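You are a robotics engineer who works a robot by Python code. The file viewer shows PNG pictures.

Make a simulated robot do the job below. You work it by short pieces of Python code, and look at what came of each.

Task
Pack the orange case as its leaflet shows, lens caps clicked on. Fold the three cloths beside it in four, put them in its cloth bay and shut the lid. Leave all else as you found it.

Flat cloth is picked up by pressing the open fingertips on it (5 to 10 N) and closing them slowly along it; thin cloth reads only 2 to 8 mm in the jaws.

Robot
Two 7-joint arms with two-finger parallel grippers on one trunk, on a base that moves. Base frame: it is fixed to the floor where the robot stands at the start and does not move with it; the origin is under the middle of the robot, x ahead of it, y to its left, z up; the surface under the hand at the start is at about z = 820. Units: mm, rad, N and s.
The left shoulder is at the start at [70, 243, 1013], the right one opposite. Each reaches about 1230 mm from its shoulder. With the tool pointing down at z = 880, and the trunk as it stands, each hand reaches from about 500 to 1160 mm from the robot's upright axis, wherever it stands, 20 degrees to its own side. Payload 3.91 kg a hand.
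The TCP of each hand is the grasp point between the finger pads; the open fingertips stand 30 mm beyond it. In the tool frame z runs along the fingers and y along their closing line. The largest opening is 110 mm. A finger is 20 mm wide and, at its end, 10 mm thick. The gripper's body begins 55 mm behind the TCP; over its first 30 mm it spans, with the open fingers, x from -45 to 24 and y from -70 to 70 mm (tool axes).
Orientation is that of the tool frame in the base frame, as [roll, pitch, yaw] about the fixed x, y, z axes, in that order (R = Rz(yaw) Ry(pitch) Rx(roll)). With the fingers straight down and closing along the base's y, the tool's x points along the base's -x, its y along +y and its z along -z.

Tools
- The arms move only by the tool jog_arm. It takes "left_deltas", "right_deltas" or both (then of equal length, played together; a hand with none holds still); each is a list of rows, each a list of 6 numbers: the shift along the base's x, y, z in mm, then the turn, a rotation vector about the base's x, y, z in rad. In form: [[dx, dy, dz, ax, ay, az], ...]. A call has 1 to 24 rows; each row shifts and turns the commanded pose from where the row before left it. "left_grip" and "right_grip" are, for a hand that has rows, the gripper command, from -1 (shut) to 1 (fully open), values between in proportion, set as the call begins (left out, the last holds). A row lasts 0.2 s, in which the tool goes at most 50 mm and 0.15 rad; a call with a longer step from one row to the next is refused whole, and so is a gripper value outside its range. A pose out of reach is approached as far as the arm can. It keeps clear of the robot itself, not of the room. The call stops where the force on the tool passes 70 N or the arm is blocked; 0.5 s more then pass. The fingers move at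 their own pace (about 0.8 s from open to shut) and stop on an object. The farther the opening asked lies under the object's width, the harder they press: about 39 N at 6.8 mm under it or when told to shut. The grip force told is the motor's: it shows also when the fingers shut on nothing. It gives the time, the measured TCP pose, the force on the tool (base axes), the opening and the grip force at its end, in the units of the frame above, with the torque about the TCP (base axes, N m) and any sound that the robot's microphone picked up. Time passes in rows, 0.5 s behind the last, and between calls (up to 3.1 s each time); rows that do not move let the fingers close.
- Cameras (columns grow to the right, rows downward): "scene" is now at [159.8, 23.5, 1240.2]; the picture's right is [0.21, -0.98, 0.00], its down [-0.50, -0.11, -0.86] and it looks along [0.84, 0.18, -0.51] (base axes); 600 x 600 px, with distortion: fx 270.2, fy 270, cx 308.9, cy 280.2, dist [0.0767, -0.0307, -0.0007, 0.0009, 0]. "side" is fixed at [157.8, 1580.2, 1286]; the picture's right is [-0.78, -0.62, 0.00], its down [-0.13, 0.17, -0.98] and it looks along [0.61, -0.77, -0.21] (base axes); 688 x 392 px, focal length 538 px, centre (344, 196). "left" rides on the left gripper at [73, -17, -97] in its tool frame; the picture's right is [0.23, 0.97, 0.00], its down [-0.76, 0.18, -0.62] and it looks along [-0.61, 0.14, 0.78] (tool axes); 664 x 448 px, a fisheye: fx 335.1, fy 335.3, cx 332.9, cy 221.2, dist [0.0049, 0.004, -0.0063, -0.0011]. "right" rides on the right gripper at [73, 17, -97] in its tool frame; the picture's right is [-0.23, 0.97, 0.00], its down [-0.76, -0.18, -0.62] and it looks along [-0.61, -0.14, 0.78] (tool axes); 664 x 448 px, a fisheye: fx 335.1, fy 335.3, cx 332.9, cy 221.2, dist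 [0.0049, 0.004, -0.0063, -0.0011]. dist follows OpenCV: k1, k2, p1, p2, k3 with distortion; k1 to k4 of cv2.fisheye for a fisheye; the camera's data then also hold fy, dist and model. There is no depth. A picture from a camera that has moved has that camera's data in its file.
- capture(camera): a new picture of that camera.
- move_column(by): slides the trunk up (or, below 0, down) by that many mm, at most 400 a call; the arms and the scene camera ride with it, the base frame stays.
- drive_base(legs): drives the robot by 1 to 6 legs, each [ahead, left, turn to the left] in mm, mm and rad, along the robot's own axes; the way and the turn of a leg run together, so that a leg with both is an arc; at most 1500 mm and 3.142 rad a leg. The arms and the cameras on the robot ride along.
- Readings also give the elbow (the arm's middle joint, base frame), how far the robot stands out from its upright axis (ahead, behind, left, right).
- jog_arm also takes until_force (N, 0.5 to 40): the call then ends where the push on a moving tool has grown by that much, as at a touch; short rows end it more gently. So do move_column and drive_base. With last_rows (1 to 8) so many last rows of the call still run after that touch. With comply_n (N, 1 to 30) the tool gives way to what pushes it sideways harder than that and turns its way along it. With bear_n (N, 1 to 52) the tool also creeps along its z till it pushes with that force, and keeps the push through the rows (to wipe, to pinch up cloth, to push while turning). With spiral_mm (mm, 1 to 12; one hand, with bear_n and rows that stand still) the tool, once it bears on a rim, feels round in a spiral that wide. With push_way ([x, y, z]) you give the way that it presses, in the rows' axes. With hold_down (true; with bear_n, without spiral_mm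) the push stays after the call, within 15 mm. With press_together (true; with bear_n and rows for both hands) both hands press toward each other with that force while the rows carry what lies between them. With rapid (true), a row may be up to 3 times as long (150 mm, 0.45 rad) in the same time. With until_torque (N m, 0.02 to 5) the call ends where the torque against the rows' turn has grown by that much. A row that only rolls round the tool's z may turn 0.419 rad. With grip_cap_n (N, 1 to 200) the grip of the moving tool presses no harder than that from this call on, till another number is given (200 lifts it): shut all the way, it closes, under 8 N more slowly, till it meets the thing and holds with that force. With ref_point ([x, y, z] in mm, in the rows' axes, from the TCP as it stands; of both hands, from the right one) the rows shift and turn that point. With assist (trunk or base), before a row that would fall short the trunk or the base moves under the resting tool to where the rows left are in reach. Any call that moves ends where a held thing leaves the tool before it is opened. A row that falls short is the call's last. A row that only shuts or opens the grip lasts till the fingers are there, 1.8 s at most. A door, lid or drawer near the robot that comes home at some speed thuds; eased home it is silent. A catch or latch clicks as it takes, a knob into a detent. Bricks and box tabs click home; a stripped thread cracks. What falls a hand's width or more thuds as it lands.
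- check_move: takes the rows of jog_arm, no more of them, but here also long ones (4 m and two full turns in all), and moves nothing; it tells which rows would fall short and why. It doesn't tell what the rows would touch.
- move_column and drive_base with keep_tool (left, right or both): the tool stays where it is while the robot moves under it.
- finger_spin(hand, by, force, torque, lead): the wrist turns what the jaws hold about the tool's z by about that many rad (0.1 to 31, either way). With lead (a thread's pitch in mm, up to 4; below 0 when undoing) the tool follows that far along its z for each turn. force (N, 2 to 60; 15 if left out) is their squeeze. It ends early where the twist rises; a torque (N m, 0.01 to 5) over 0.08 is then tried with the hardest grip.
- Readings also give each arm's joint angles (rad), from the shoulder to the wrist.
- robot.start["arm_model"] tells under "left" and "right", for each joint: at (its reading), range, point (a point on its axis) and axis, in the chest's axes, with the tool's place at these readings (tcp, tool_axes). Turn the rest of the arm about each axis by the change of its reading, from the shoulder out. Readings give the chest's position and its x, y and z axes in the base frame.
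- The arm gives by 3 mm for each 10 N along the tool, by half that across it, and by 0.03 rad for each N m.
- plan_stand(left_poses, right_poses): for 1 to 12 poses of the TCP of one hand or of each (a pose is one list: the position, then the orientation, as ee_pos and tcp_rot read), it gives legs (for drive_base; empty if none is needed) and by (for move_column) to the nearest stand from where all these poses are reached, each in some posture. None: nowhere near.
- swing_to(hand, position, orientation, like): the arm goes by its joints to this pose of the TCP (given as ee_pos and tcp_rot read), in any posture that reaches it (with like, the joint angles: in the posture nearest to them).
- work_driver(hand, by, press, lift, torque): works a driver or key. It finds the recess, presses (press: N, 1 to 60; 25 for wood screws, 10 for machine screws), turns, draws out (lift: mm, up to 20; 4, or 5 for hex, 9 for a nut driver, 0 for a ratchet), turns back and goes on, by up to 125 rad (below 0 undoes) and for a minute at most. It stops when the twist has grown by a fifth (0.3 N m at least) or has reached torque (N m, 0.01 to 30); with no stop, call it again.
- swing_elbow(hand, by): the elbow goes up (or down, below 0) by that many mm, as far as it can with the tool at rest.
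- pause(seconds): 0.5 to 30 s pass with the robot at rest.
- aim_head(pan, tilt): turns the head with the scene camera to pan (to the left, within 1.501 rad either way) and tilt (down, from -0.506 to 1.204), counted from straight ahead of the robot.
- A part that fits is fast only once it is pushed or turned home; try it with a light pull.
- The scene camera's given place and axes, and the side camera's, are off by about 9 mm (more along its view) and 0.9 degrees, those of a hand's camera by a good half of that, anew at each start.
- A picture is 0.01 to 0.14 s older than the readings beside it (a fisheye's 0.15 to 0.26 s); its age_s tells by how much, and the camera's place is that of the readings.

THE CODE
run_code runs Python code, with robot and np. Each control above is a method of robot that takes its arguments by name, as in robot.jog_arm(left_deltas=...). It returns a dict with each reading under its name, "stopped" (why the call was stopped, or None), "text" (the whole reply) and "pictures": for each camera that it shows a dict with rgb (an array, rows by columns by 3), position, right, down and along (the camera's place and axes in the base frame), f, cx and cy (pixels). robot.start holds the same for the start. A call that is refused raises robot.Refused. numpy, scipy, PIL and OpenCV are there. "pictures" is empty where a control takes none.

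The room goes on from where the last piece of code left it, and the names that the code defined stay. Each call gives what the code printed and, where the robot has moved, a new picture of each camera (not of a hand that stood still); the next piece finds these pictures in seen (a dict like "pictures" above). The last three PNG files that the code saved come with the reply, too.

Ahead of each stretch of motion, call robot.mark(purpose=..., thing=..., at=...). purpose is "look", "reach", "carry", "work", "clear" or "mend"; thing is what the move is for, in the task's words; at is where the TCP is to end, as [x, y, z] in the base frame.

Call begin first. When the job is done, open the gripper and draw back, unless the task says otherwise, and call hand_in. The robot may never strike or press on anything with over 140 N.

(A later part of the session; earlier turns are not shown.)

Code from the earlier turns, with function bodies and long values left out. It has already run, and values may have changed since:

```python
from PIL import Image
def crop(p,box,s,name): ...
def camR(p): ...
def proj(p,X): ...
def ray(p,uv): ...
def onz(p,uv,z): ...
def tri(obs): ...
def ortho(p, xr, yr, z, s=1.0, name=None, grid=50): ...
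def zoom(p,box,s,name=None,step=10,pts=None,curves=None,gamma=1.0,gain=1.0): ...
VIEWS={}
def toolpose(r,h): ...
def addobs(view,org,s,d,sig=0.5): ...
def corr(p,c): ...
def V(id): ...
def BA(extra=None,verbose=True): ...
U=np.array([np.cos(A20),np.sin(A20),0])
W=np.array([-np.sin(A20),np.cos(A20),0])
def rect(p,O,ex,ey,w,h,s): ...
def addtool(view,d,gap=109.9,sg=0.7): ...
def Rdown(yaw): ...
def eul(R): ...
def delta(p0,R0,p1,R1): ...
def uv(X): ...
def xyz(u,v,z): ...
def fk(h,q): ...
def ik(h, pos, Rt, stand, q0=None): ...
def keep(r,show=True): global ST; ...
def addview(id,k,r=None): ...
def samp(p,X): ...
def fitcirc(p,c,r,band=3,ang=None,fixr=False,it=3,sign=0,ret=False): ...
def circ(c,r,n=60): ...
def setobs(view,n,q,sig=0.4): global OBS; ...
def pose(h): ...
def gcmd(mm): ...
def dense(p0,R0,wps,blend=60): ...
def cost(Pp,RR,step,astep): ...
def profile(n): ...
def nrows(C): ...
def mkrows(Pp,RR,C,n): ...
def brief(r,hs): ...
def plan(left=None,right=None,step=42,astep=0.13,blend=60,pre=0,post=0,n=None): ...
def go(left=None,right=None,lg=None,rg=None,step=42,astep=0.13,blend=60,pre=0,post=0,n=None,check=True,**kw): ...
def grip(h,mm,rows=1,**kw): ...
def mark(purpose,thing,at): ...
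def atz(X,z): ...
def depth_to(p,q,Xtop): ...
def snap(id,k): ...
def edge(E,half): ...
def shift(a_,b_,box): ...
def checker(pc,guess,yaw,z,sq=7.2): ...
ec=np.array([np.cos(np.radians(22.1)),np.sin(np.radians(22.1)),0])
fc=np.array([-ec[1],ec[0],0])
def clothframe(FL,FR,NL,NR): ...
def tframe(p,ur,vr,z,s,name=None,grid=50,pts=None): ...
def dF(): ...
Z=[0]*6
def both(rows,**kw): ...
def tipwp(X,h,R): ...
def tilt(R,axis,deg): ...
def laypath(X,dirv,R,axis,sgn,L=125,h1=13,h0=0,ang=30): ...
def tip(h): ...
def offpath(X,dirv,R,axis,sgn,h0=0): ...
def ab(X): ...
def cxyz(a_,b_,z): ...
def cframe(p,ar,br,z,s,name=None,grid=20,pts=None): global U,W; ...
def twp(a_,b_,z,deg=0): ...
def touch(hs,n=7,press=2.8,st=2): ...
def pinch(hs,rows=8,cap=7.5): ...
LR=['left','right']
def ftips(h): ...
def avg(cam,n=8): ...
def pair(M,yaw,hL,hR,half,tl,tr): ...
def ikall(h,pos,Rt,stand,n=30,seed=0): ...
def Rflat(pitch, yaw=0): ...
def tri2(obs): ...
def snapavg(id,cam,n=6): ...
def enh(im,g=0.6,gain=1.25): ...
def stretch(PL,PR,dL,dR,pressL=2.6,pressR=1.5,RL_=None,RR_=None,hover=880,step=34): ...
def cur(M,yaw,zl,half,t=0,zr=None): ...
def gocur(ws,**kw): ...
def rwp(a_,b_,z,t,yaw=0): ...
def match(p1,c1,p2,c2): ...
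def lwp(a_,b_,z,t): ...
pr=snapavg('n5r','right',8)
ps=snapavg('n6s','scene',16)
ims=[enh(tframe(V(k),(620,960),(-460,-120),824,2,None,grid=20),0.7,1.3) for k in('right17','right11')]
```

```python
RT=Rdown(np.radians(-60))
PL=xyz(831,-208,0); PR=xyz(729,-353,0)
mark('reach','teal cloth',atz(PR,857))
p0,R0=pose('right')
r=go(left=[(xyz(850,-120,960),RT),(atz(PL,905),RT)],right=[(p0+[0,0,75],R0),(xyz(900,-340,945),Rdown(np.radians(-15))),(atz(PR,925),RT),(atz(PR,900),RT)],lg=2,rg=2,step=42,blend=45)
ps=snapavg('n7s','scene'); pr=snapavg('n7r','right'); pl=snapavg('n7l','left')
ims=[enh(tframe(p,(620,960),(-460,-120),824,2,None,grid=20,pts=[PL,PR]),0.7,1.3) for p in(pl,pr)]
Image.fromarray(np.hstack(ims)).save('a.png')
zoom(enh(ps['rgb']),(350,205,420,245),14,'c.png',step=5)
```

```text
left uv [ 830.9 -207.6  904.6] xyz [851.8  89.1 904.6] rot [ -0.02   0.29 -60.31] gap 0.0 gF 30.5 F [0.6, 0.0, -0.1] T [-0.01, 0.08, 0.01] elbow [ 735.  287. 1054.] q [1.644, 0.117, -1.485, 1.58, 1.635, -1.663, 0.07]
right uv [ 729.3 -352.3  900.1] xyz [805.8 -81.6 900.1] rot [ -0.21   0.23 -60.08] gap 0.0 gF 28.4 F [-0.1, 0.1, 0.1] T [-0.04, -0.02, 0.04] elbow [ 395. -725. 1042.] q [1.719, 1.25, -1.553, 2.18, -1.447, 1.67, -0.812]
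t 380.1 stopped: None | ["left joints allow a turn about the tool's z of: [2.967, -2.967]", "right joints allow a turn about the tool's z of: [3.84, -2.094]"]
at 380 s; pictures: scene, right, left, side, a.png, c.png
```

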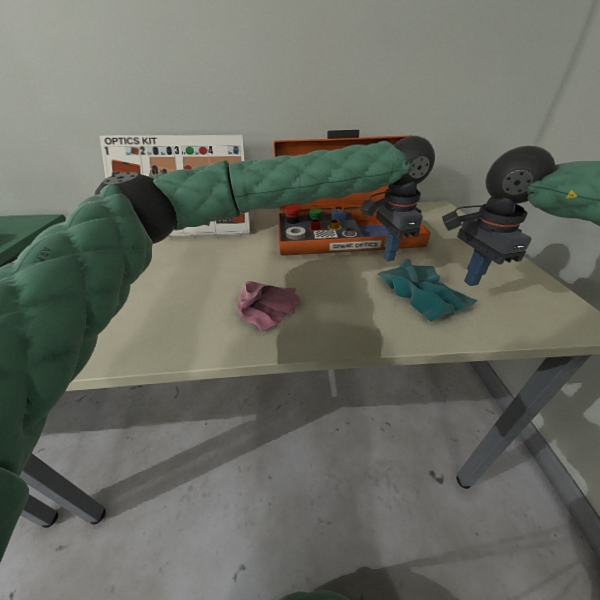

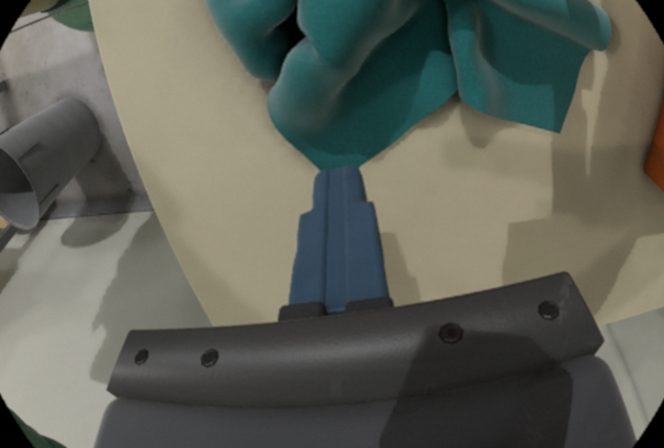

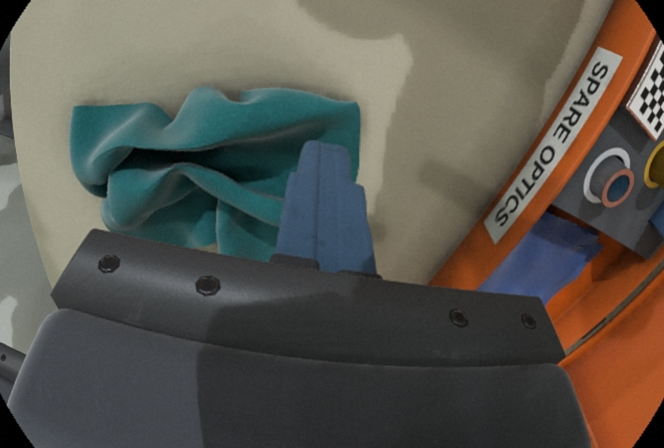

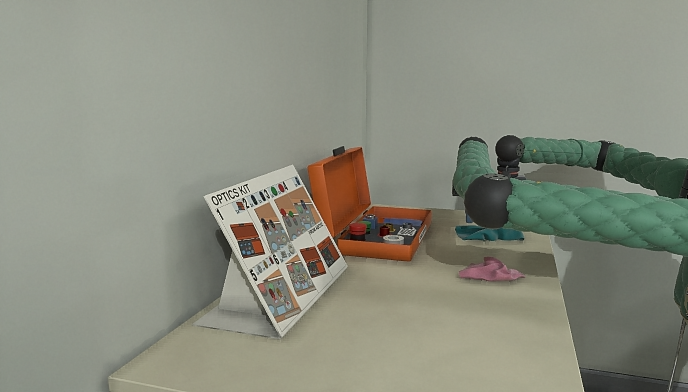

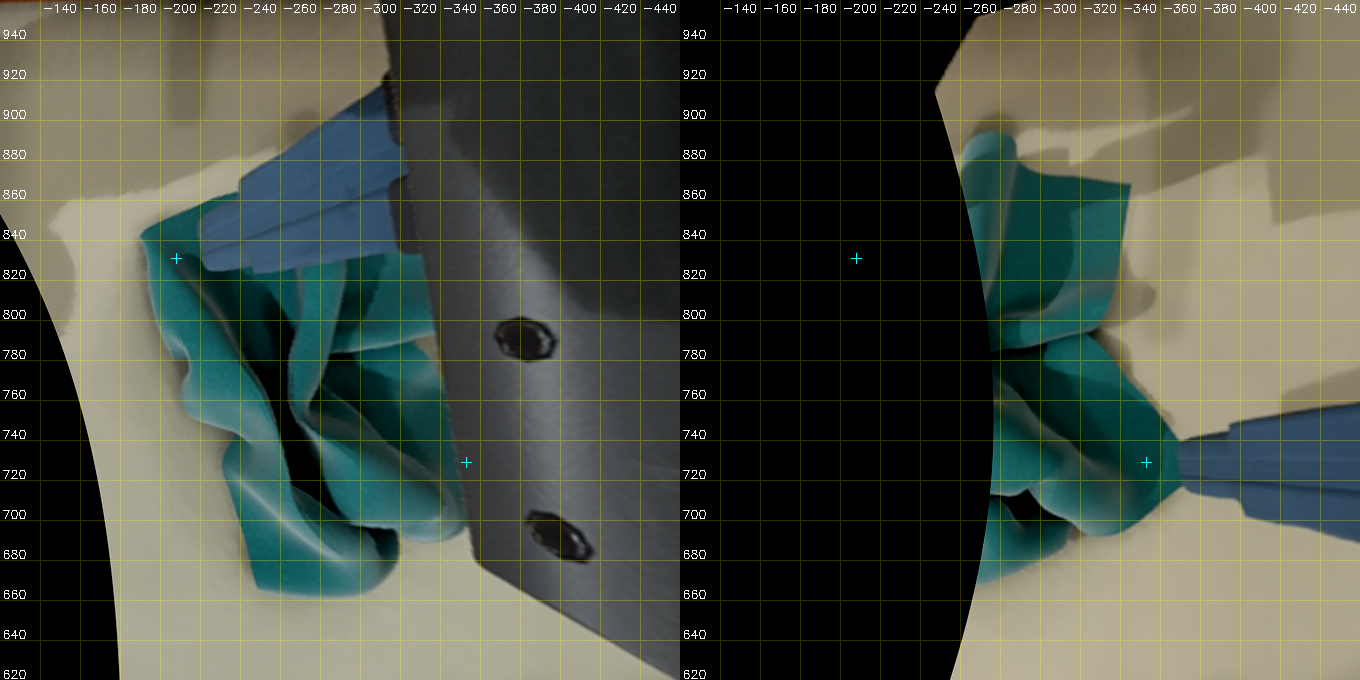

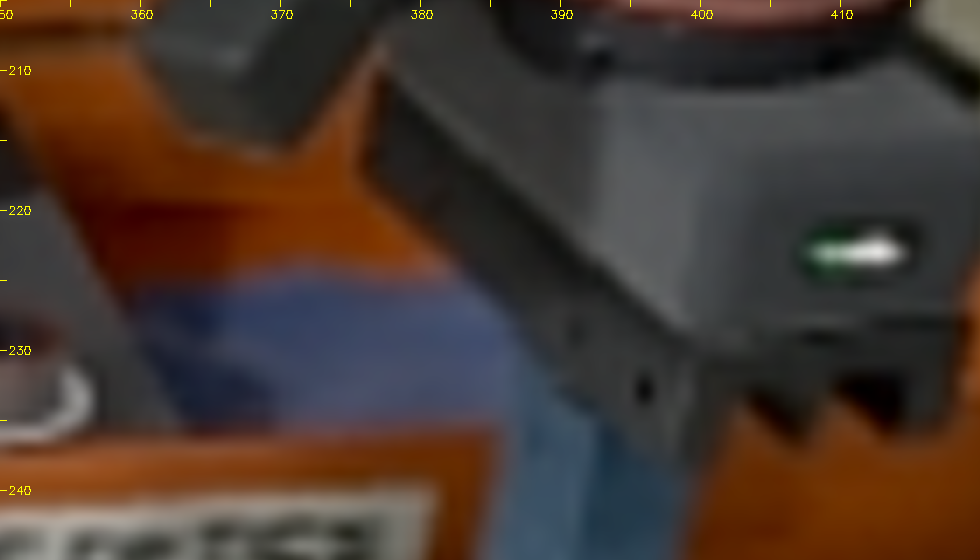

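```python
PL=xyz(832,-209,0); PR=xyz(729,-355,0)
dL=xyz(36,101,0); dR=xyz(-34,0,0)
mark('work','teal cloth',atz(PL+dL,851))
r=go(left=[(atz(PL,857),RT)],right=[(atz(PR,857),RT)],step=20)
rows=[[0,0,-1.6,0,0,0]]*7
r=keep(robot.jog_arm(left_deltas=rows+[[0,0,-2.2,0,0,0],Z],right_deltas=rows+[[0,0,-1.8,0,0,0],Z],until_force=3,last_rows=2),False); brief(r,LR)
```

```text
left uv [ 832.7 -210.1  856.7] xyz [854.3  87.4 856.7] rot [ -0.09  -0.11 -59.79] gap 0.0 gF 30.8 F [0.3, -0.3, -0.3] T [0.03, 0.05, 0.0] elbow [ 737.  287. 1029.] q [1.611, 0.119, -1.527, 1.583, 1.604, -1.611, 0.077]
right uv [ 729.2 -355.5  856.6] xyz [806.8 -84.7 856.6] rot [  0.09  -0.29 -60.08] gap 0.0 gF 28.6 F [0.1, 0.1, -0.2] T [-0.05, 0.0, 0.04] elbow [ 391. -727. 1026.] q [1.672, 1.262, -1.581, 2.192, -1.511, 1.621, -0.817]
t 382.1 stopped: None | ["left joints allow a turn about the tool's z of: [2.967, -2.967]", "right joints allow a turn about the tool's z of: [3.84, -2.094]"]
left uv [ 832.5 -209.6  851.9] xyz [854.   87.8 851.9] rot [ -0.09  -0.11 -59.79] gap 0.0 gF 29.9 F [0.6, -0.8, 6.1] T [0.0, 0.01, 0.0] elbow [ 737.  287. 1026.] q [1.604, 0.119, -1.529, 1.583, 1.599, -1.607, 0.077]
right uv [ 728.6 -354.8  851.5] xyz [806.  -84.2 851.5] rot [  0.21  -0.29 -60.08] gap 0.0 gF 28.5 F [0.6, -0.3, 3.9] T [-0.03, -0.02, 0.01] elbow [ 391. -727. 1024.] q [1.662, 1.262, -1.583, 2.192, -1.52, 1.614, -0.815]
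t 384.1 stopped: None | ["left joints allow a turn about the tool's z of: [2.967, -2.967]", "right joints allow a turn about the tool's z of: [3.84, -2.094]", 'a touch in row 5; it went on from row 8']
at 384 s; pictures: scene, right, left, side
```

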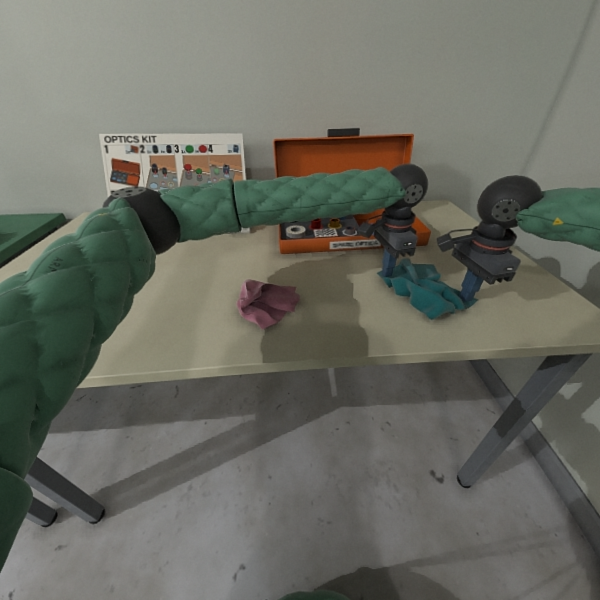

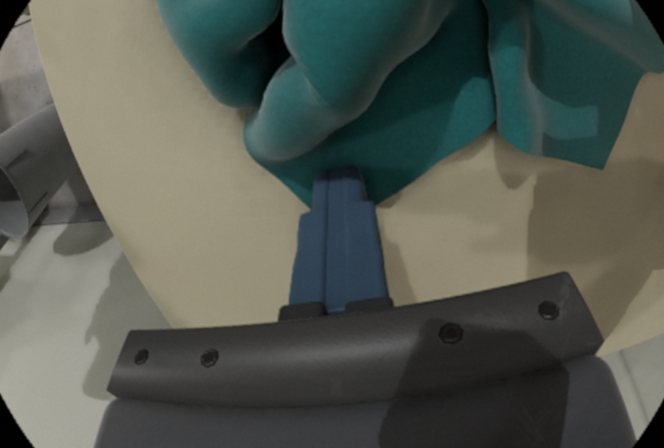

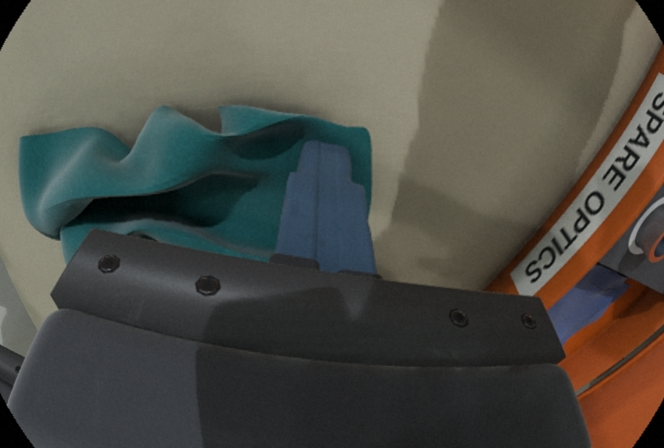

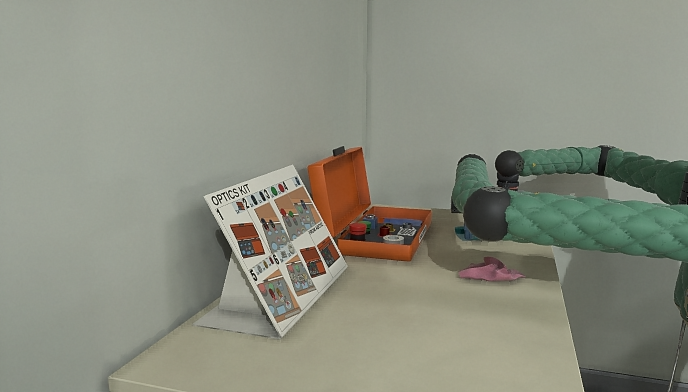

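```python
n=6
r=keep(robot.jog_arm(left_deltas=[[*(dL/n),0,0,0]]*n,right_deltas=[[*(dR/n),0,0,0]]*n),False); brief(r,LR)
ps=snapavg('n8s','scene',10); pr=snapavg('n8r','right'); pl=snapavg('n8l','left')
ims=[enh(tframe(p,(600,980),(-440,-40),823,1.6,None,grid=20),0.7,1.3) for p in(pl,pr)]
Image.fromarray(np.hstack(ims)).save('a.png')
Image.fromarray(enh(tframe(ps,(600,980),(-440,-40),823,2.6,None,grid=20),0.7,1.3)).save('b.png')
```

```text
left uv [ 867.7 -109.2  851.8] xyz [852.7 194.1 851.8] rot [ -0.32  -0.29 -59.79] gap 0.0 gF 30.5 F [-1.5, -4.3, 7.7] T [-0.08, 0.06, 0.04] elbow [ 726.  377. 1024.] q [1.583, 0.284, -1.525, 1.651, 1.583, -1.607, -0.021]
right uv [ 696.2 -354.6  851.4] xyz [775.5 -95.1 851.4] rot [  0.32  -0.29 -60.08] gap 0.0 gF 28.9 F [2.0, 2.3, 6.0] T [0.06, 0.01, -0.01] elbow [ 367. -736. 1027.] q [1.627, 1.307, -1.562, 2.264, -1.536, 1.606, -0.792]
t 385.6 stopped: None | ["left joints allow a turn about the tool's z of: [2.967, -2.967]", "right joints allow a turn about the tool's z of: [3.665, -2.094]"]
at 386 s; pictures: scene, right, left, side, a.png, b.png
```

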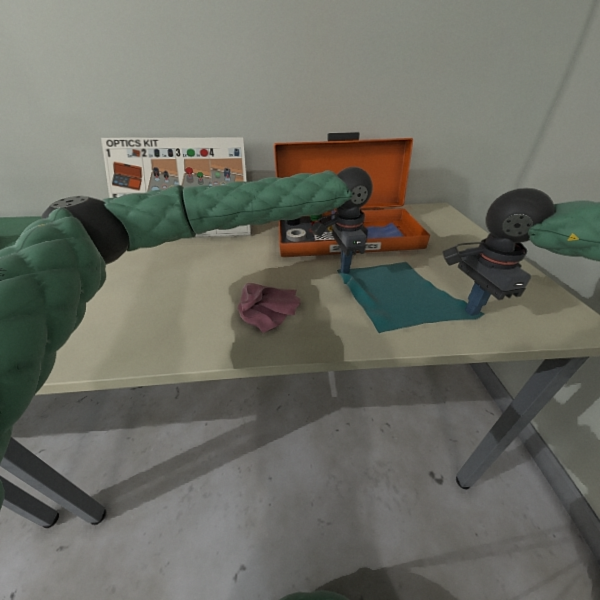

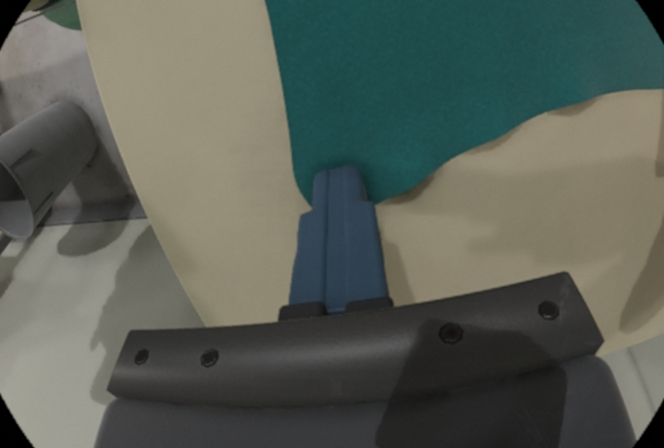

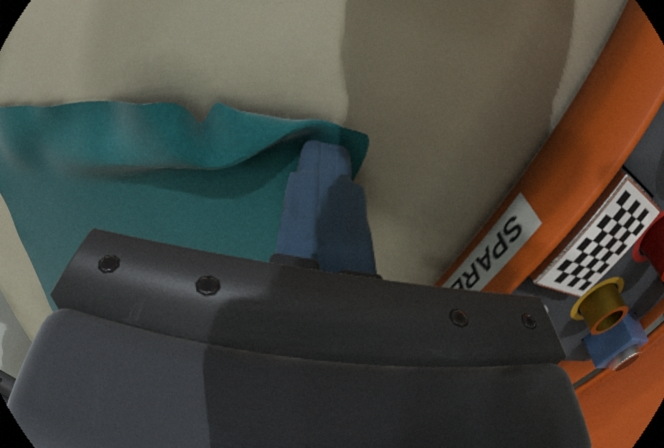

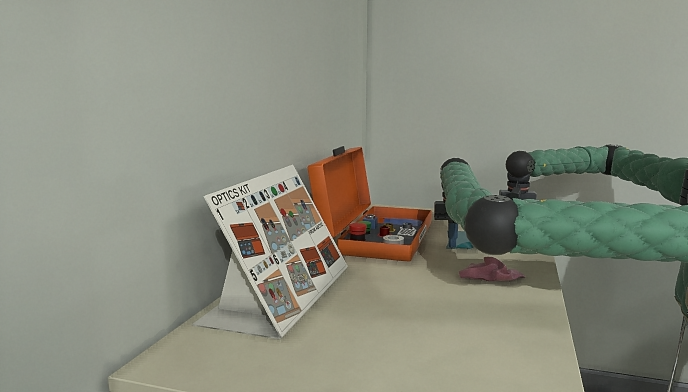

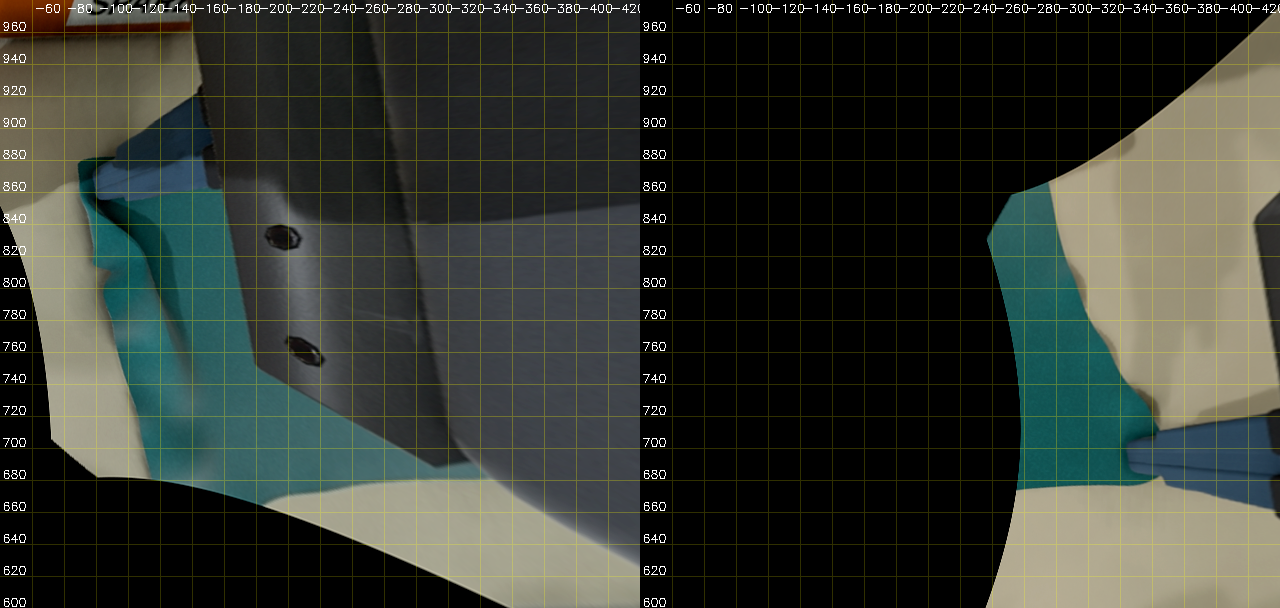

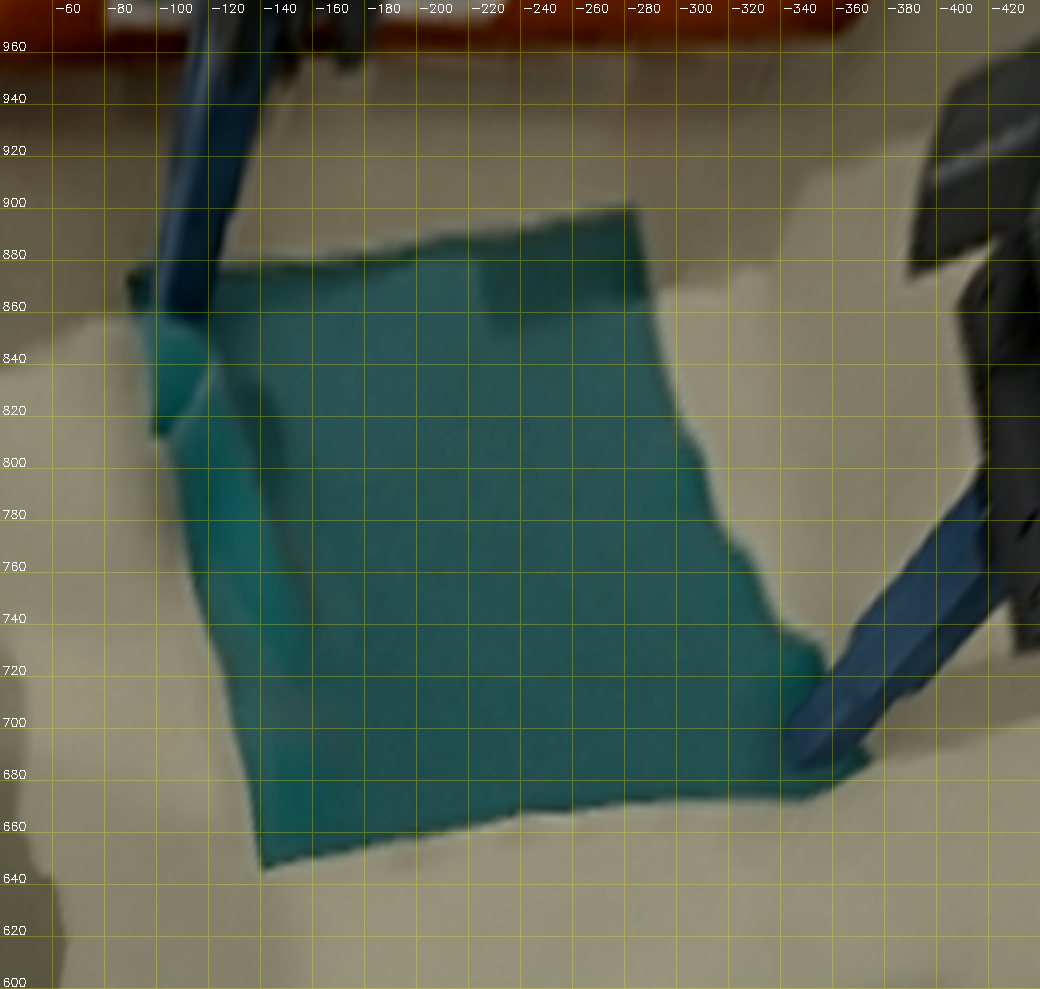

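```python
PL=xyz(668,-158,0); PR=xyz(880,-270,0)
mark('reach','teal cloth',atz(PR,857))
pl0=pose('left')[0]; pr0=pose('right')[0]
r=go(left=[(atz(pl0,895),RT),(atz(PL,900),RT)],right=[(atz(pr0,895),RT),(atz(PR,900),RT)],step=42,blend=30)
ps=snapavg('n9s','scene',10); pr=snapavg('n9r','right'); pl=snapavg('n9l','left')
ims=[enh(tframe(p,(600,980),(-440,-40),823,1.6,None,grid=20,pts=[PL,PR]),0.7,1.3) for p in(pl,pr)]
Image.fromarray(np.hstack(ims)).save('a.png')
Image.fromarray(enh(tframe(ps,(600,980),(-440,-40),823,2.6,None,grid=20),0.7,1.3)).save('b.png')
```

```text
left uv [ 668.3 -157.1  898. ] xyz [681.7  80.9 898. ] rot [  0.38  -0.11 -59.68] gap 0.0 gF 30.0 F [0.4, 0.4, 0.3] T [-0.07, 0.07, 0.0] elbow [ 730.  341. 1060.] q [1.655, 0.216, -1.485, 1.997, 1.672, -1.63, 0.4]
right uv [ 879.  -270.2  898.2] xyz [918.4  46.7 898.2] rot [ -0.32   0.   -59.68] gap 0.0 gF 28.6 F [0.0, -0.2, 0.2] T [0.03, 0.0, 0.0] elbow [ 538. -639. 1054.] q [1.691, 0.941, -1.564, 1.859, -1.478, 1.651, -0.833]
t 388.0 stopped: None | ["left joints allow a turn about the tool's z of: [3.316, -2.618]", "right joints allow a turn about the tool's z of: [3.84, -2.094]"]
at 388 s; pictures: scene, right, left, side, a.png, b.png
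```

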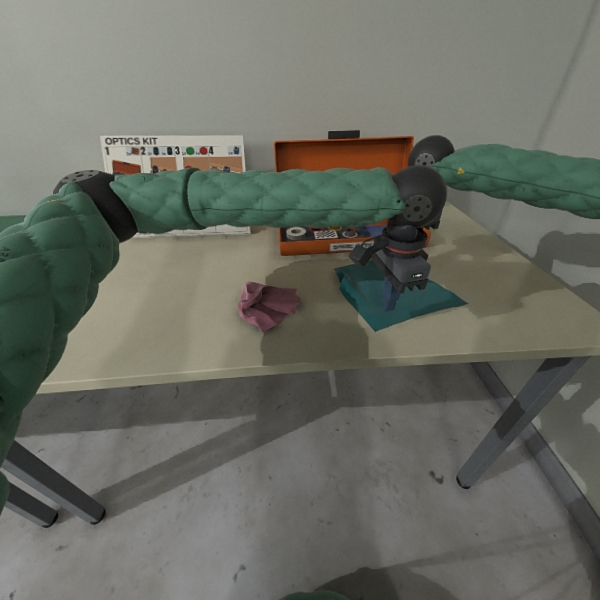

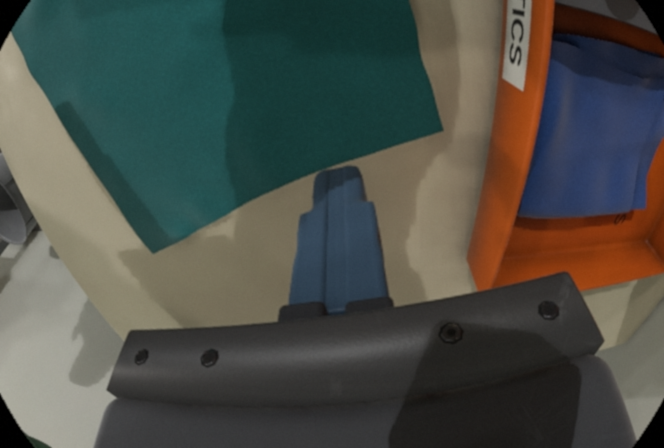

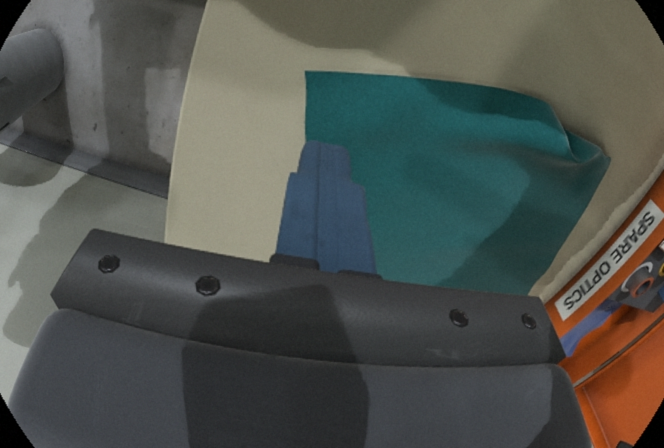

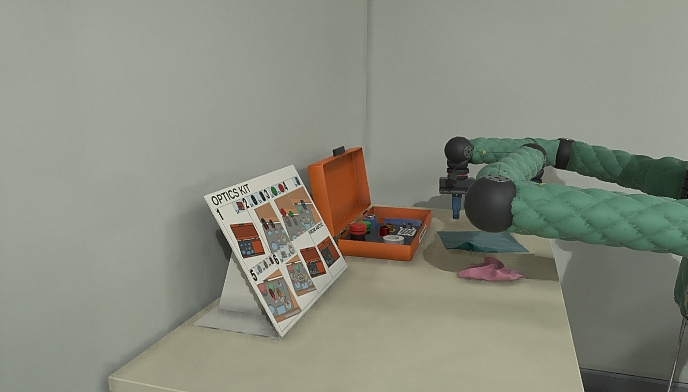

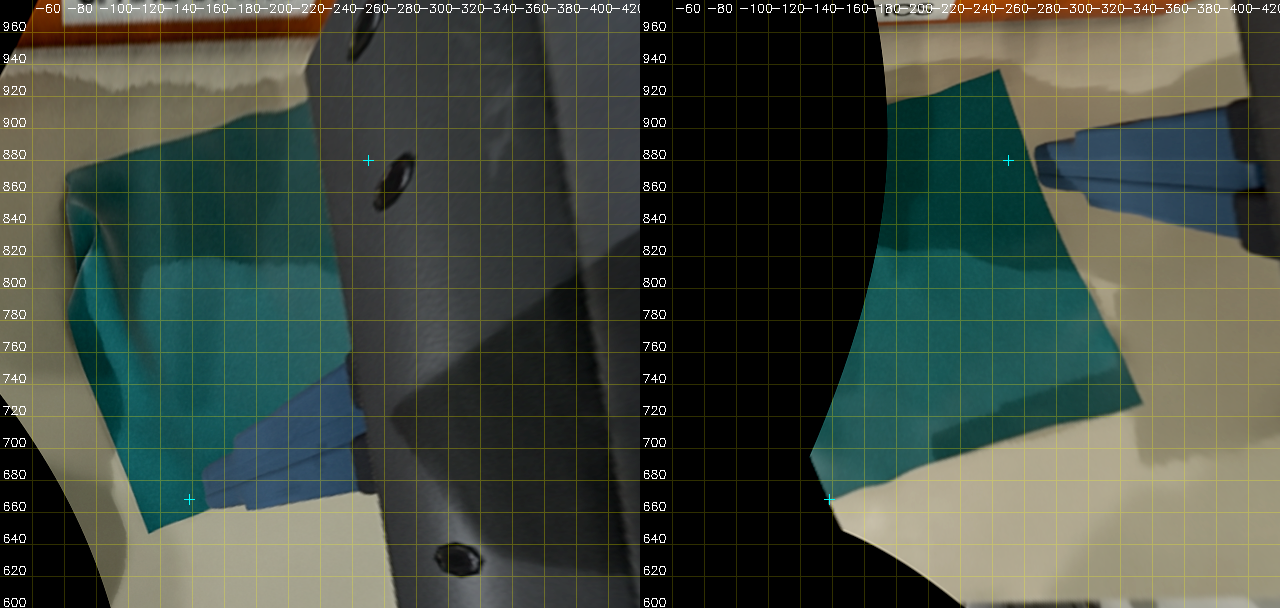

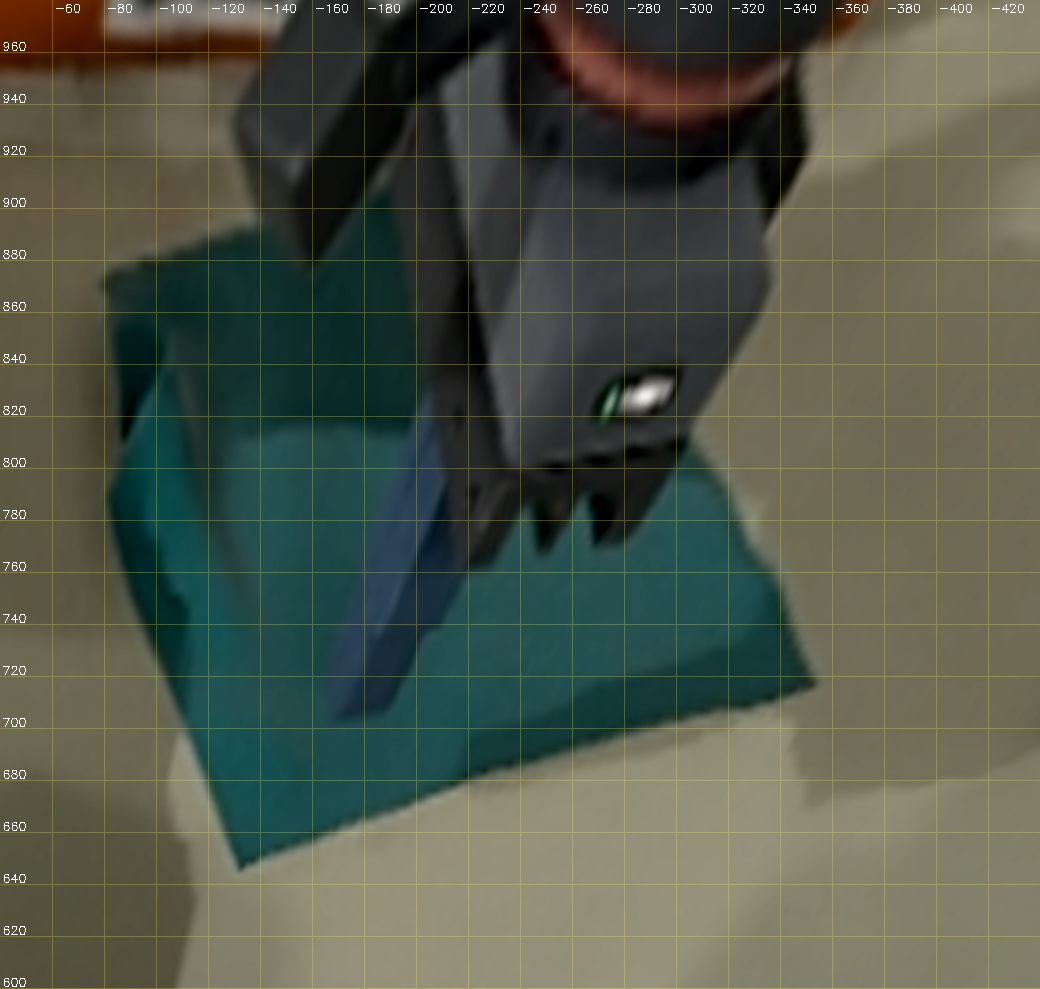

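```python
pl=snapavg('n9l','left',10)
zoom(enh(pl['rgb'],0.6,1.4),(440,60,630,230),6,'a.png',step=10)
zoom(enh(ps['rgb'],0.6,1.5),(325,255,385,335),12,'b.png',step=10)
pd=snapavg('n9d','side',12)
zoom(enh(pd['rgb'],0.7,1.3),(430,220,540,262),11,'c.png',step=10)
```

```text
at 388 s; pictures: a.png, b.png, c.png
```

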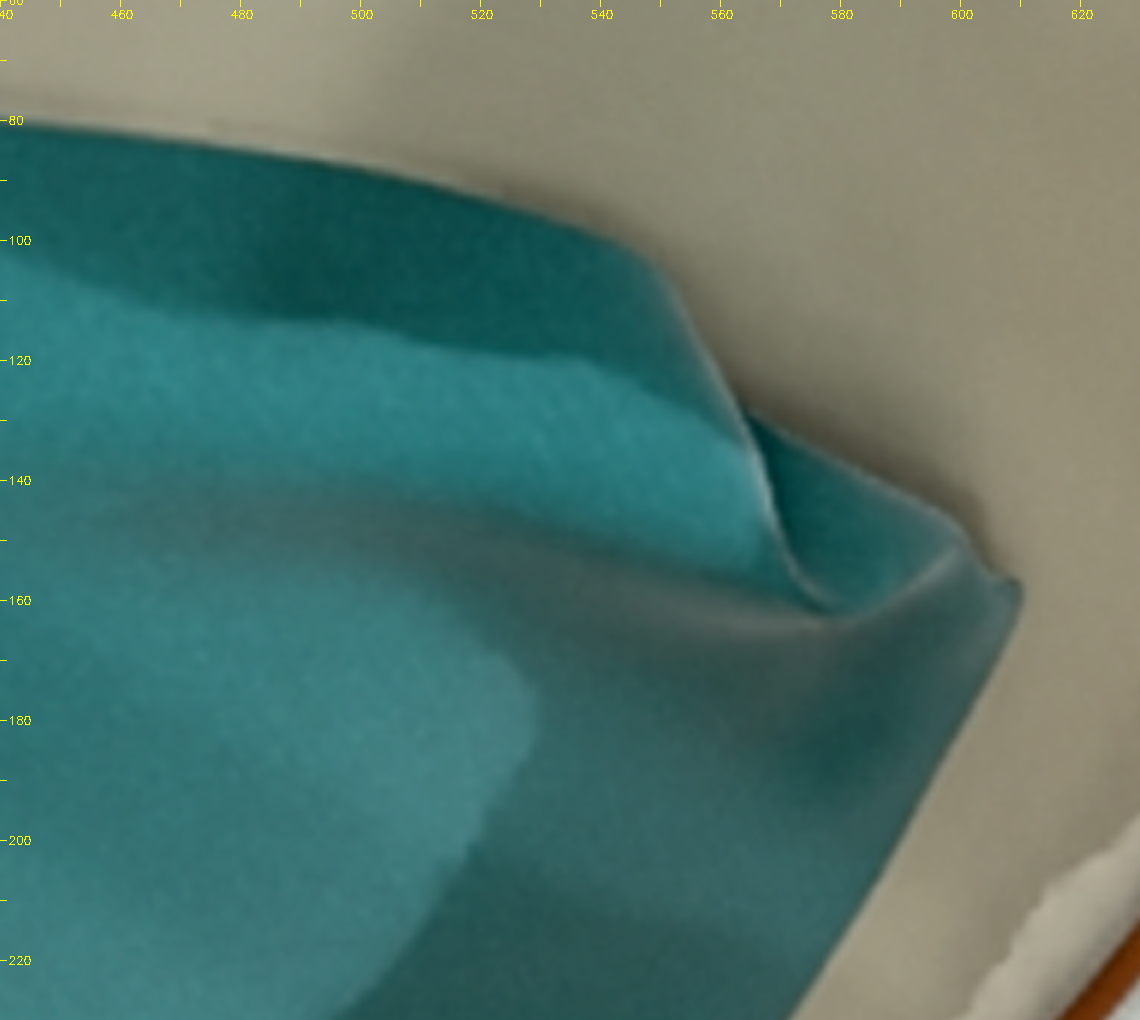

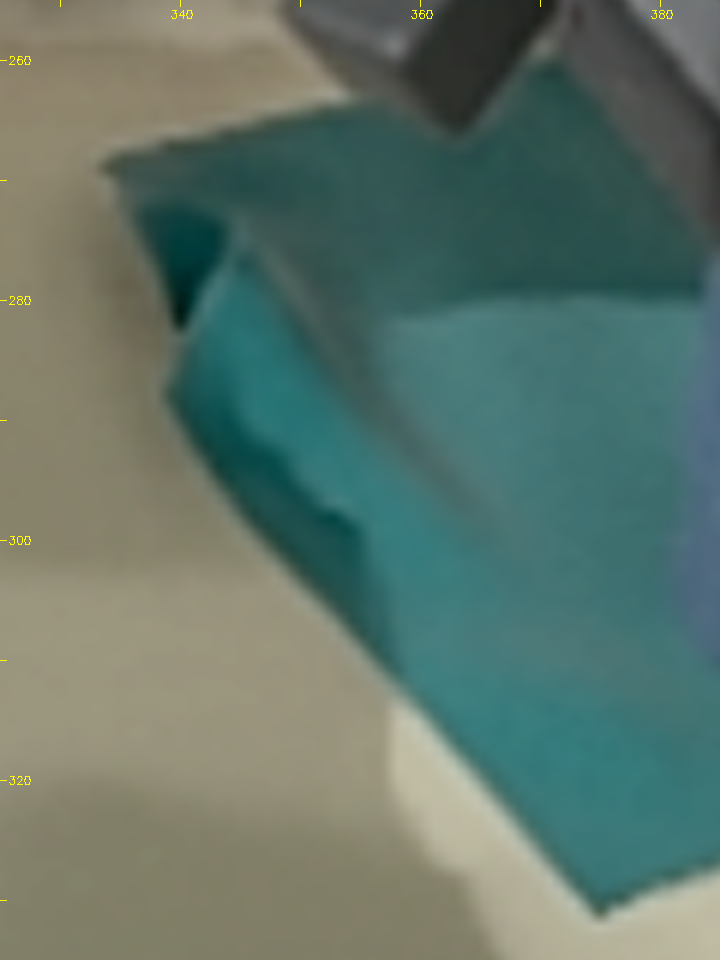

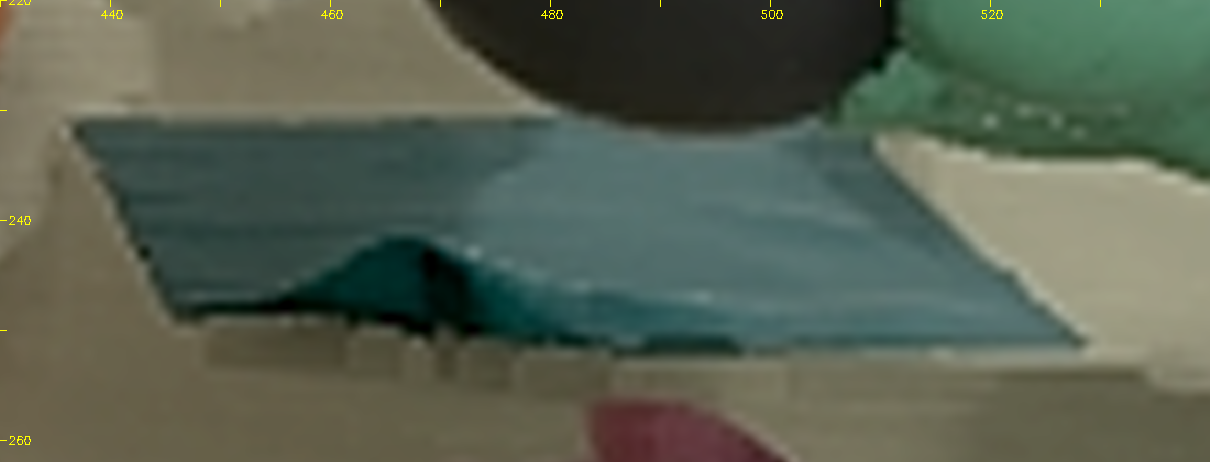

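```python
PR=xyz(910,-253,0)
mark('work','teal cloth',atz(PR+xyz(-14,-80,0),851))
r=go(left=[(xyz(840,-55,915),RT)],right=[(atz(PR,875),RT),(atz(PR,856),RT)],step=42,blend=15)
r=touch(['right'],n=7,press=1.6,st=1.6)
n=5; dR=xyz(-14,-80,0)
r=keep(robot.jog_arm(right_deltas=[[*(dR/n),0,0,0]]*n),False); brief(r,['right'])
ps=snapavg('n10s','scene',10); pr=snapavg('n10r','right'); pl=snapavg('n10l','left')
ims=[enh(tframe(p,(600,980),(-460,-60),823,1.6,None,grid=20),0.7,1.3) for p in(pl,pr)]
Image.fromarray(np.hstack(ims)).save('a.png')
Image.fromarray(enh(tframe(ps,(600,980),(-460,-60),823,2.6,None,grid=20),0.7,1.3)).save('b.png')
```

```text
left uv [840.8 -54.7 914.7] xyz [808.8 236.2 914.7] rot [  0.09  -0.11 -60.19] gap 0.0 gF 29.8 F [-0.1, 0.1, 0.1] T [-0.02, -0.01, 0.0] elbow [ 709.  430. 1056.] q [1.649, 0.387, -1.475, 1.777, 1.656, -1.674, 0.002]
right uv [ 910.4 -252.2  856.8] xyz [941.8  74.4 856.8] rot [  0.09   0.   -60.31] gap 0.0 gF 28.4 F [-0.1, 0.1, 0.4] T [-0.01, -0.01, 0.0] elbow [ 562. -620. 1037.] q [1.641, 0.887, -1.58, 1.794, -1.529, 1.599, -0.836]
t 389.8 stopped: None | ["left joints allow a turn about the tool's z of: [2.967, -2.967]", "right joints allow a turn about the tool's z of: [3.84, -2.094]"]
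right uv [ 910.7 -252.4  851.5] xyz [942.1  74.3 851.5] rot [  0.21  -0.11 -60.31] gap 0.0 gF 28.2 F [0.5, -0.4, 2.8] T [0.0, -0.01, 0.0] elbow [ 562. -620. 1034.] q [1.634, 0.887, -1.58, 1.794, -1.536, 1.593, -0.836]
t 391.9 stopped: None | ["right joints allow a turn about the tool's z of: [3.84, -2.094]", 'a touch in row 6; it went on from row 8']
right uv [ 896.1 -332.1  851.4] xyz [955.7  -5.6 851.4] rot [  0.21   0.11 -60.08] gap 0.0 gF 28.4 F [-0.3, 0.7, 6.1] T [-0.01, 0.02, 0.0] elbow [ 511. -662. 1028.] q [1.621, 1.009, -1.564, 1.81, -1.541, 1.604, -0.946]
t 393.4 stopped: None | ["right joints allow a turn about the tool's z of: [3.84, -1.92]"]
at 393 s; pictures: scene, right, left, side, a.png, b.png
```

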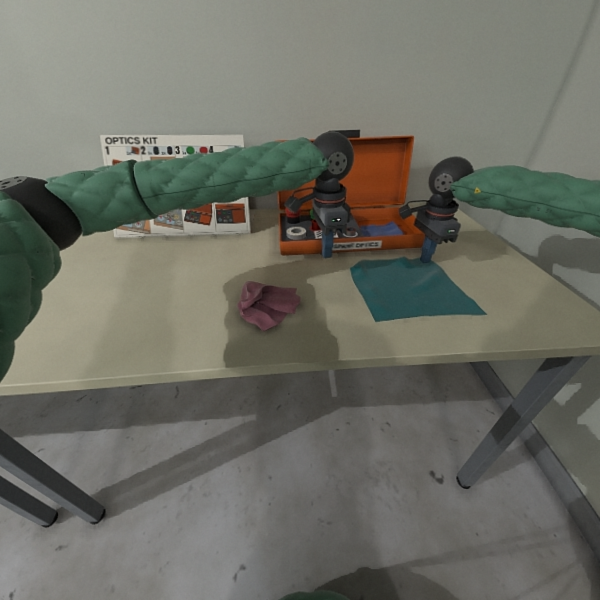

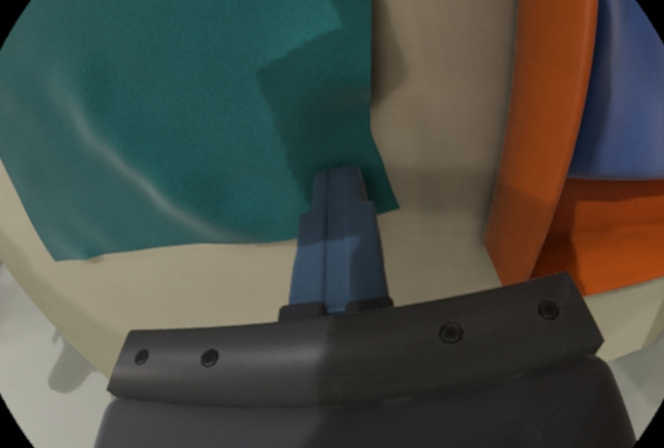

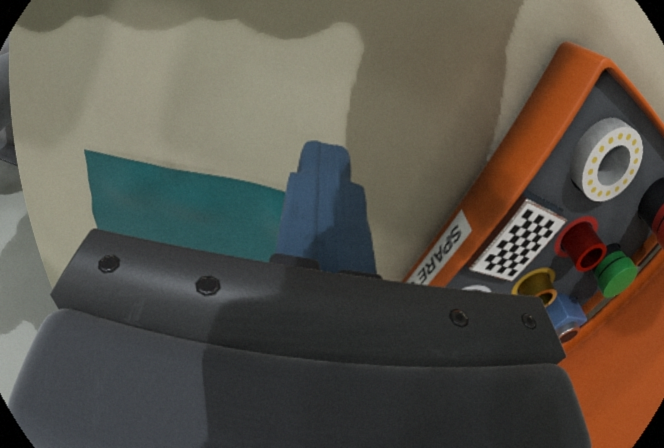

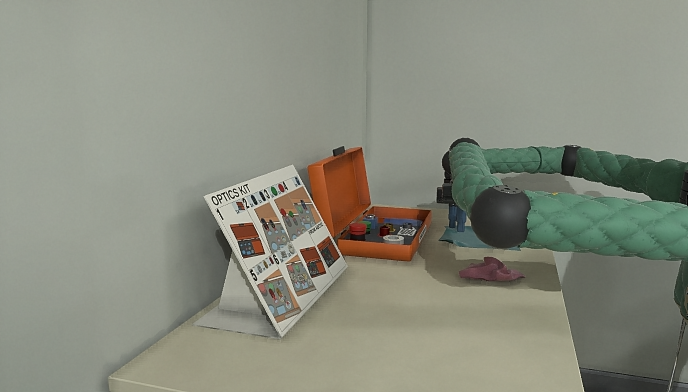

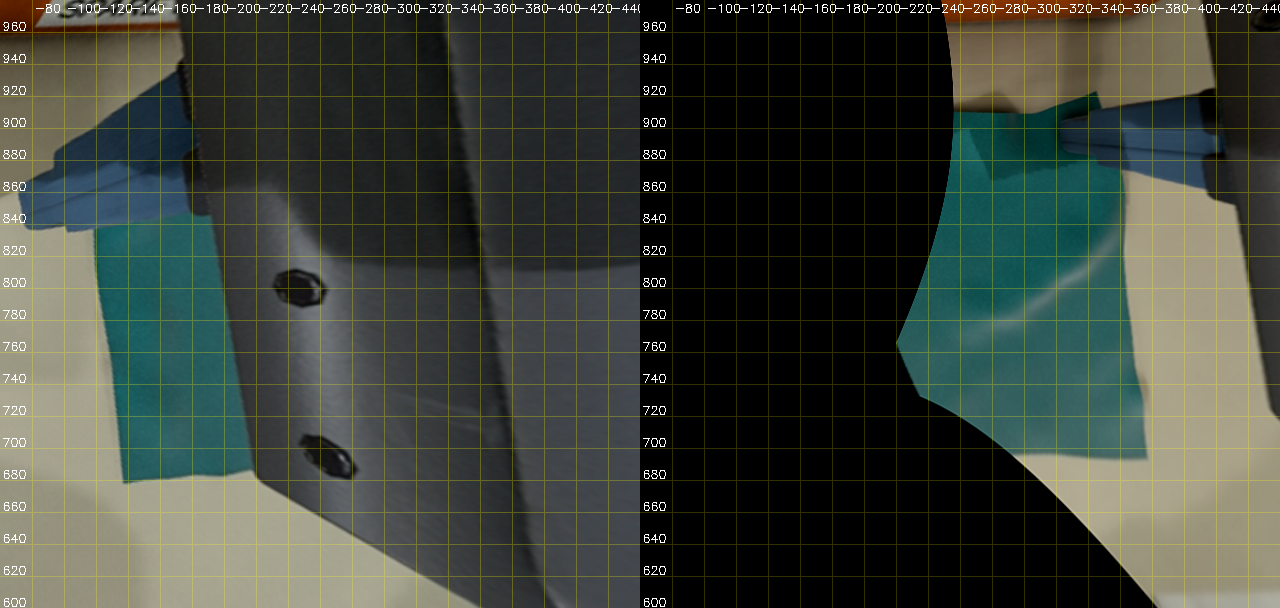

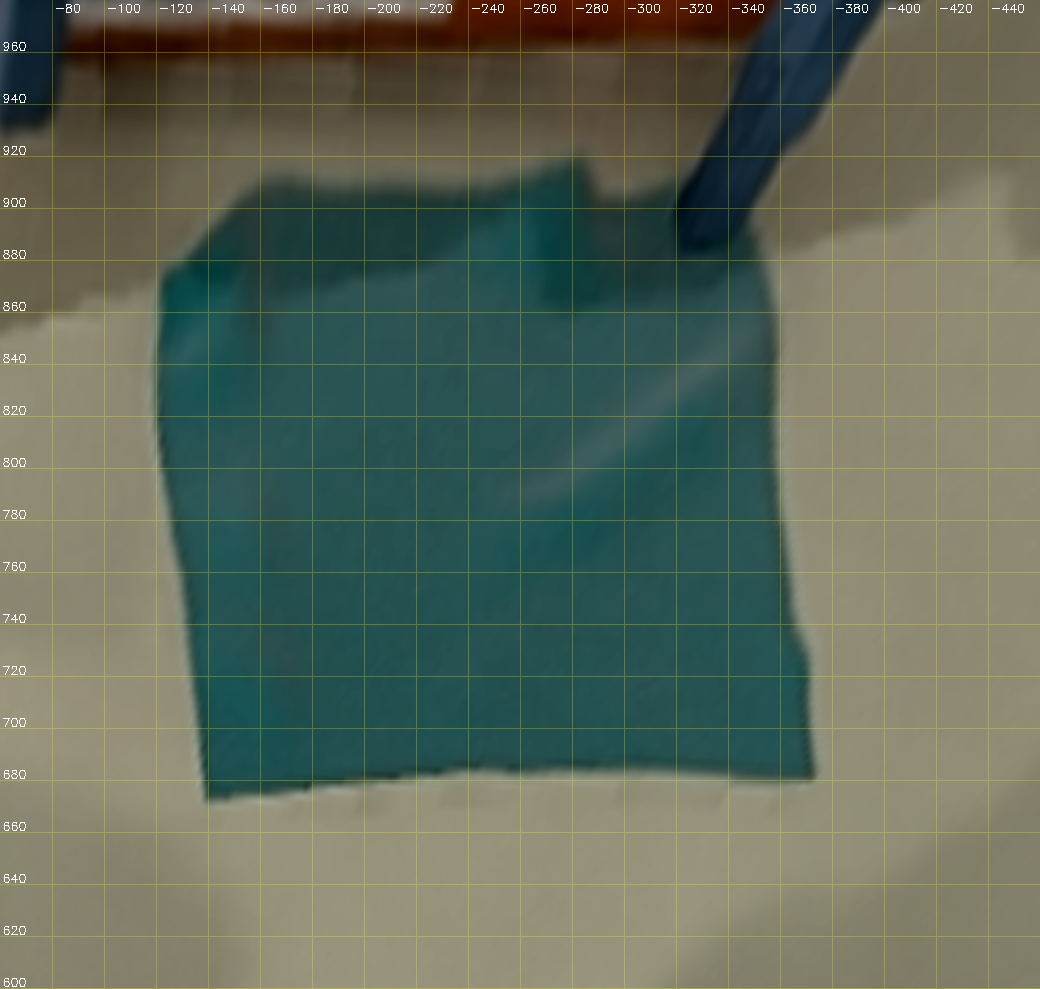

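```python
ps=snapavg('n10s','scene',16)
zoom(enh(ps['rgb'],0.6,1.6),(340,250,400,295),16,'b.png',step=5)
pd=snapavg('n10d','side',12)
zoom(enh(pd['rgb'],0.7,1.3),(430,215,490,255),18,'c.png',step=5)
```

```text
at 393 s; pictures: b.png, c.png
```

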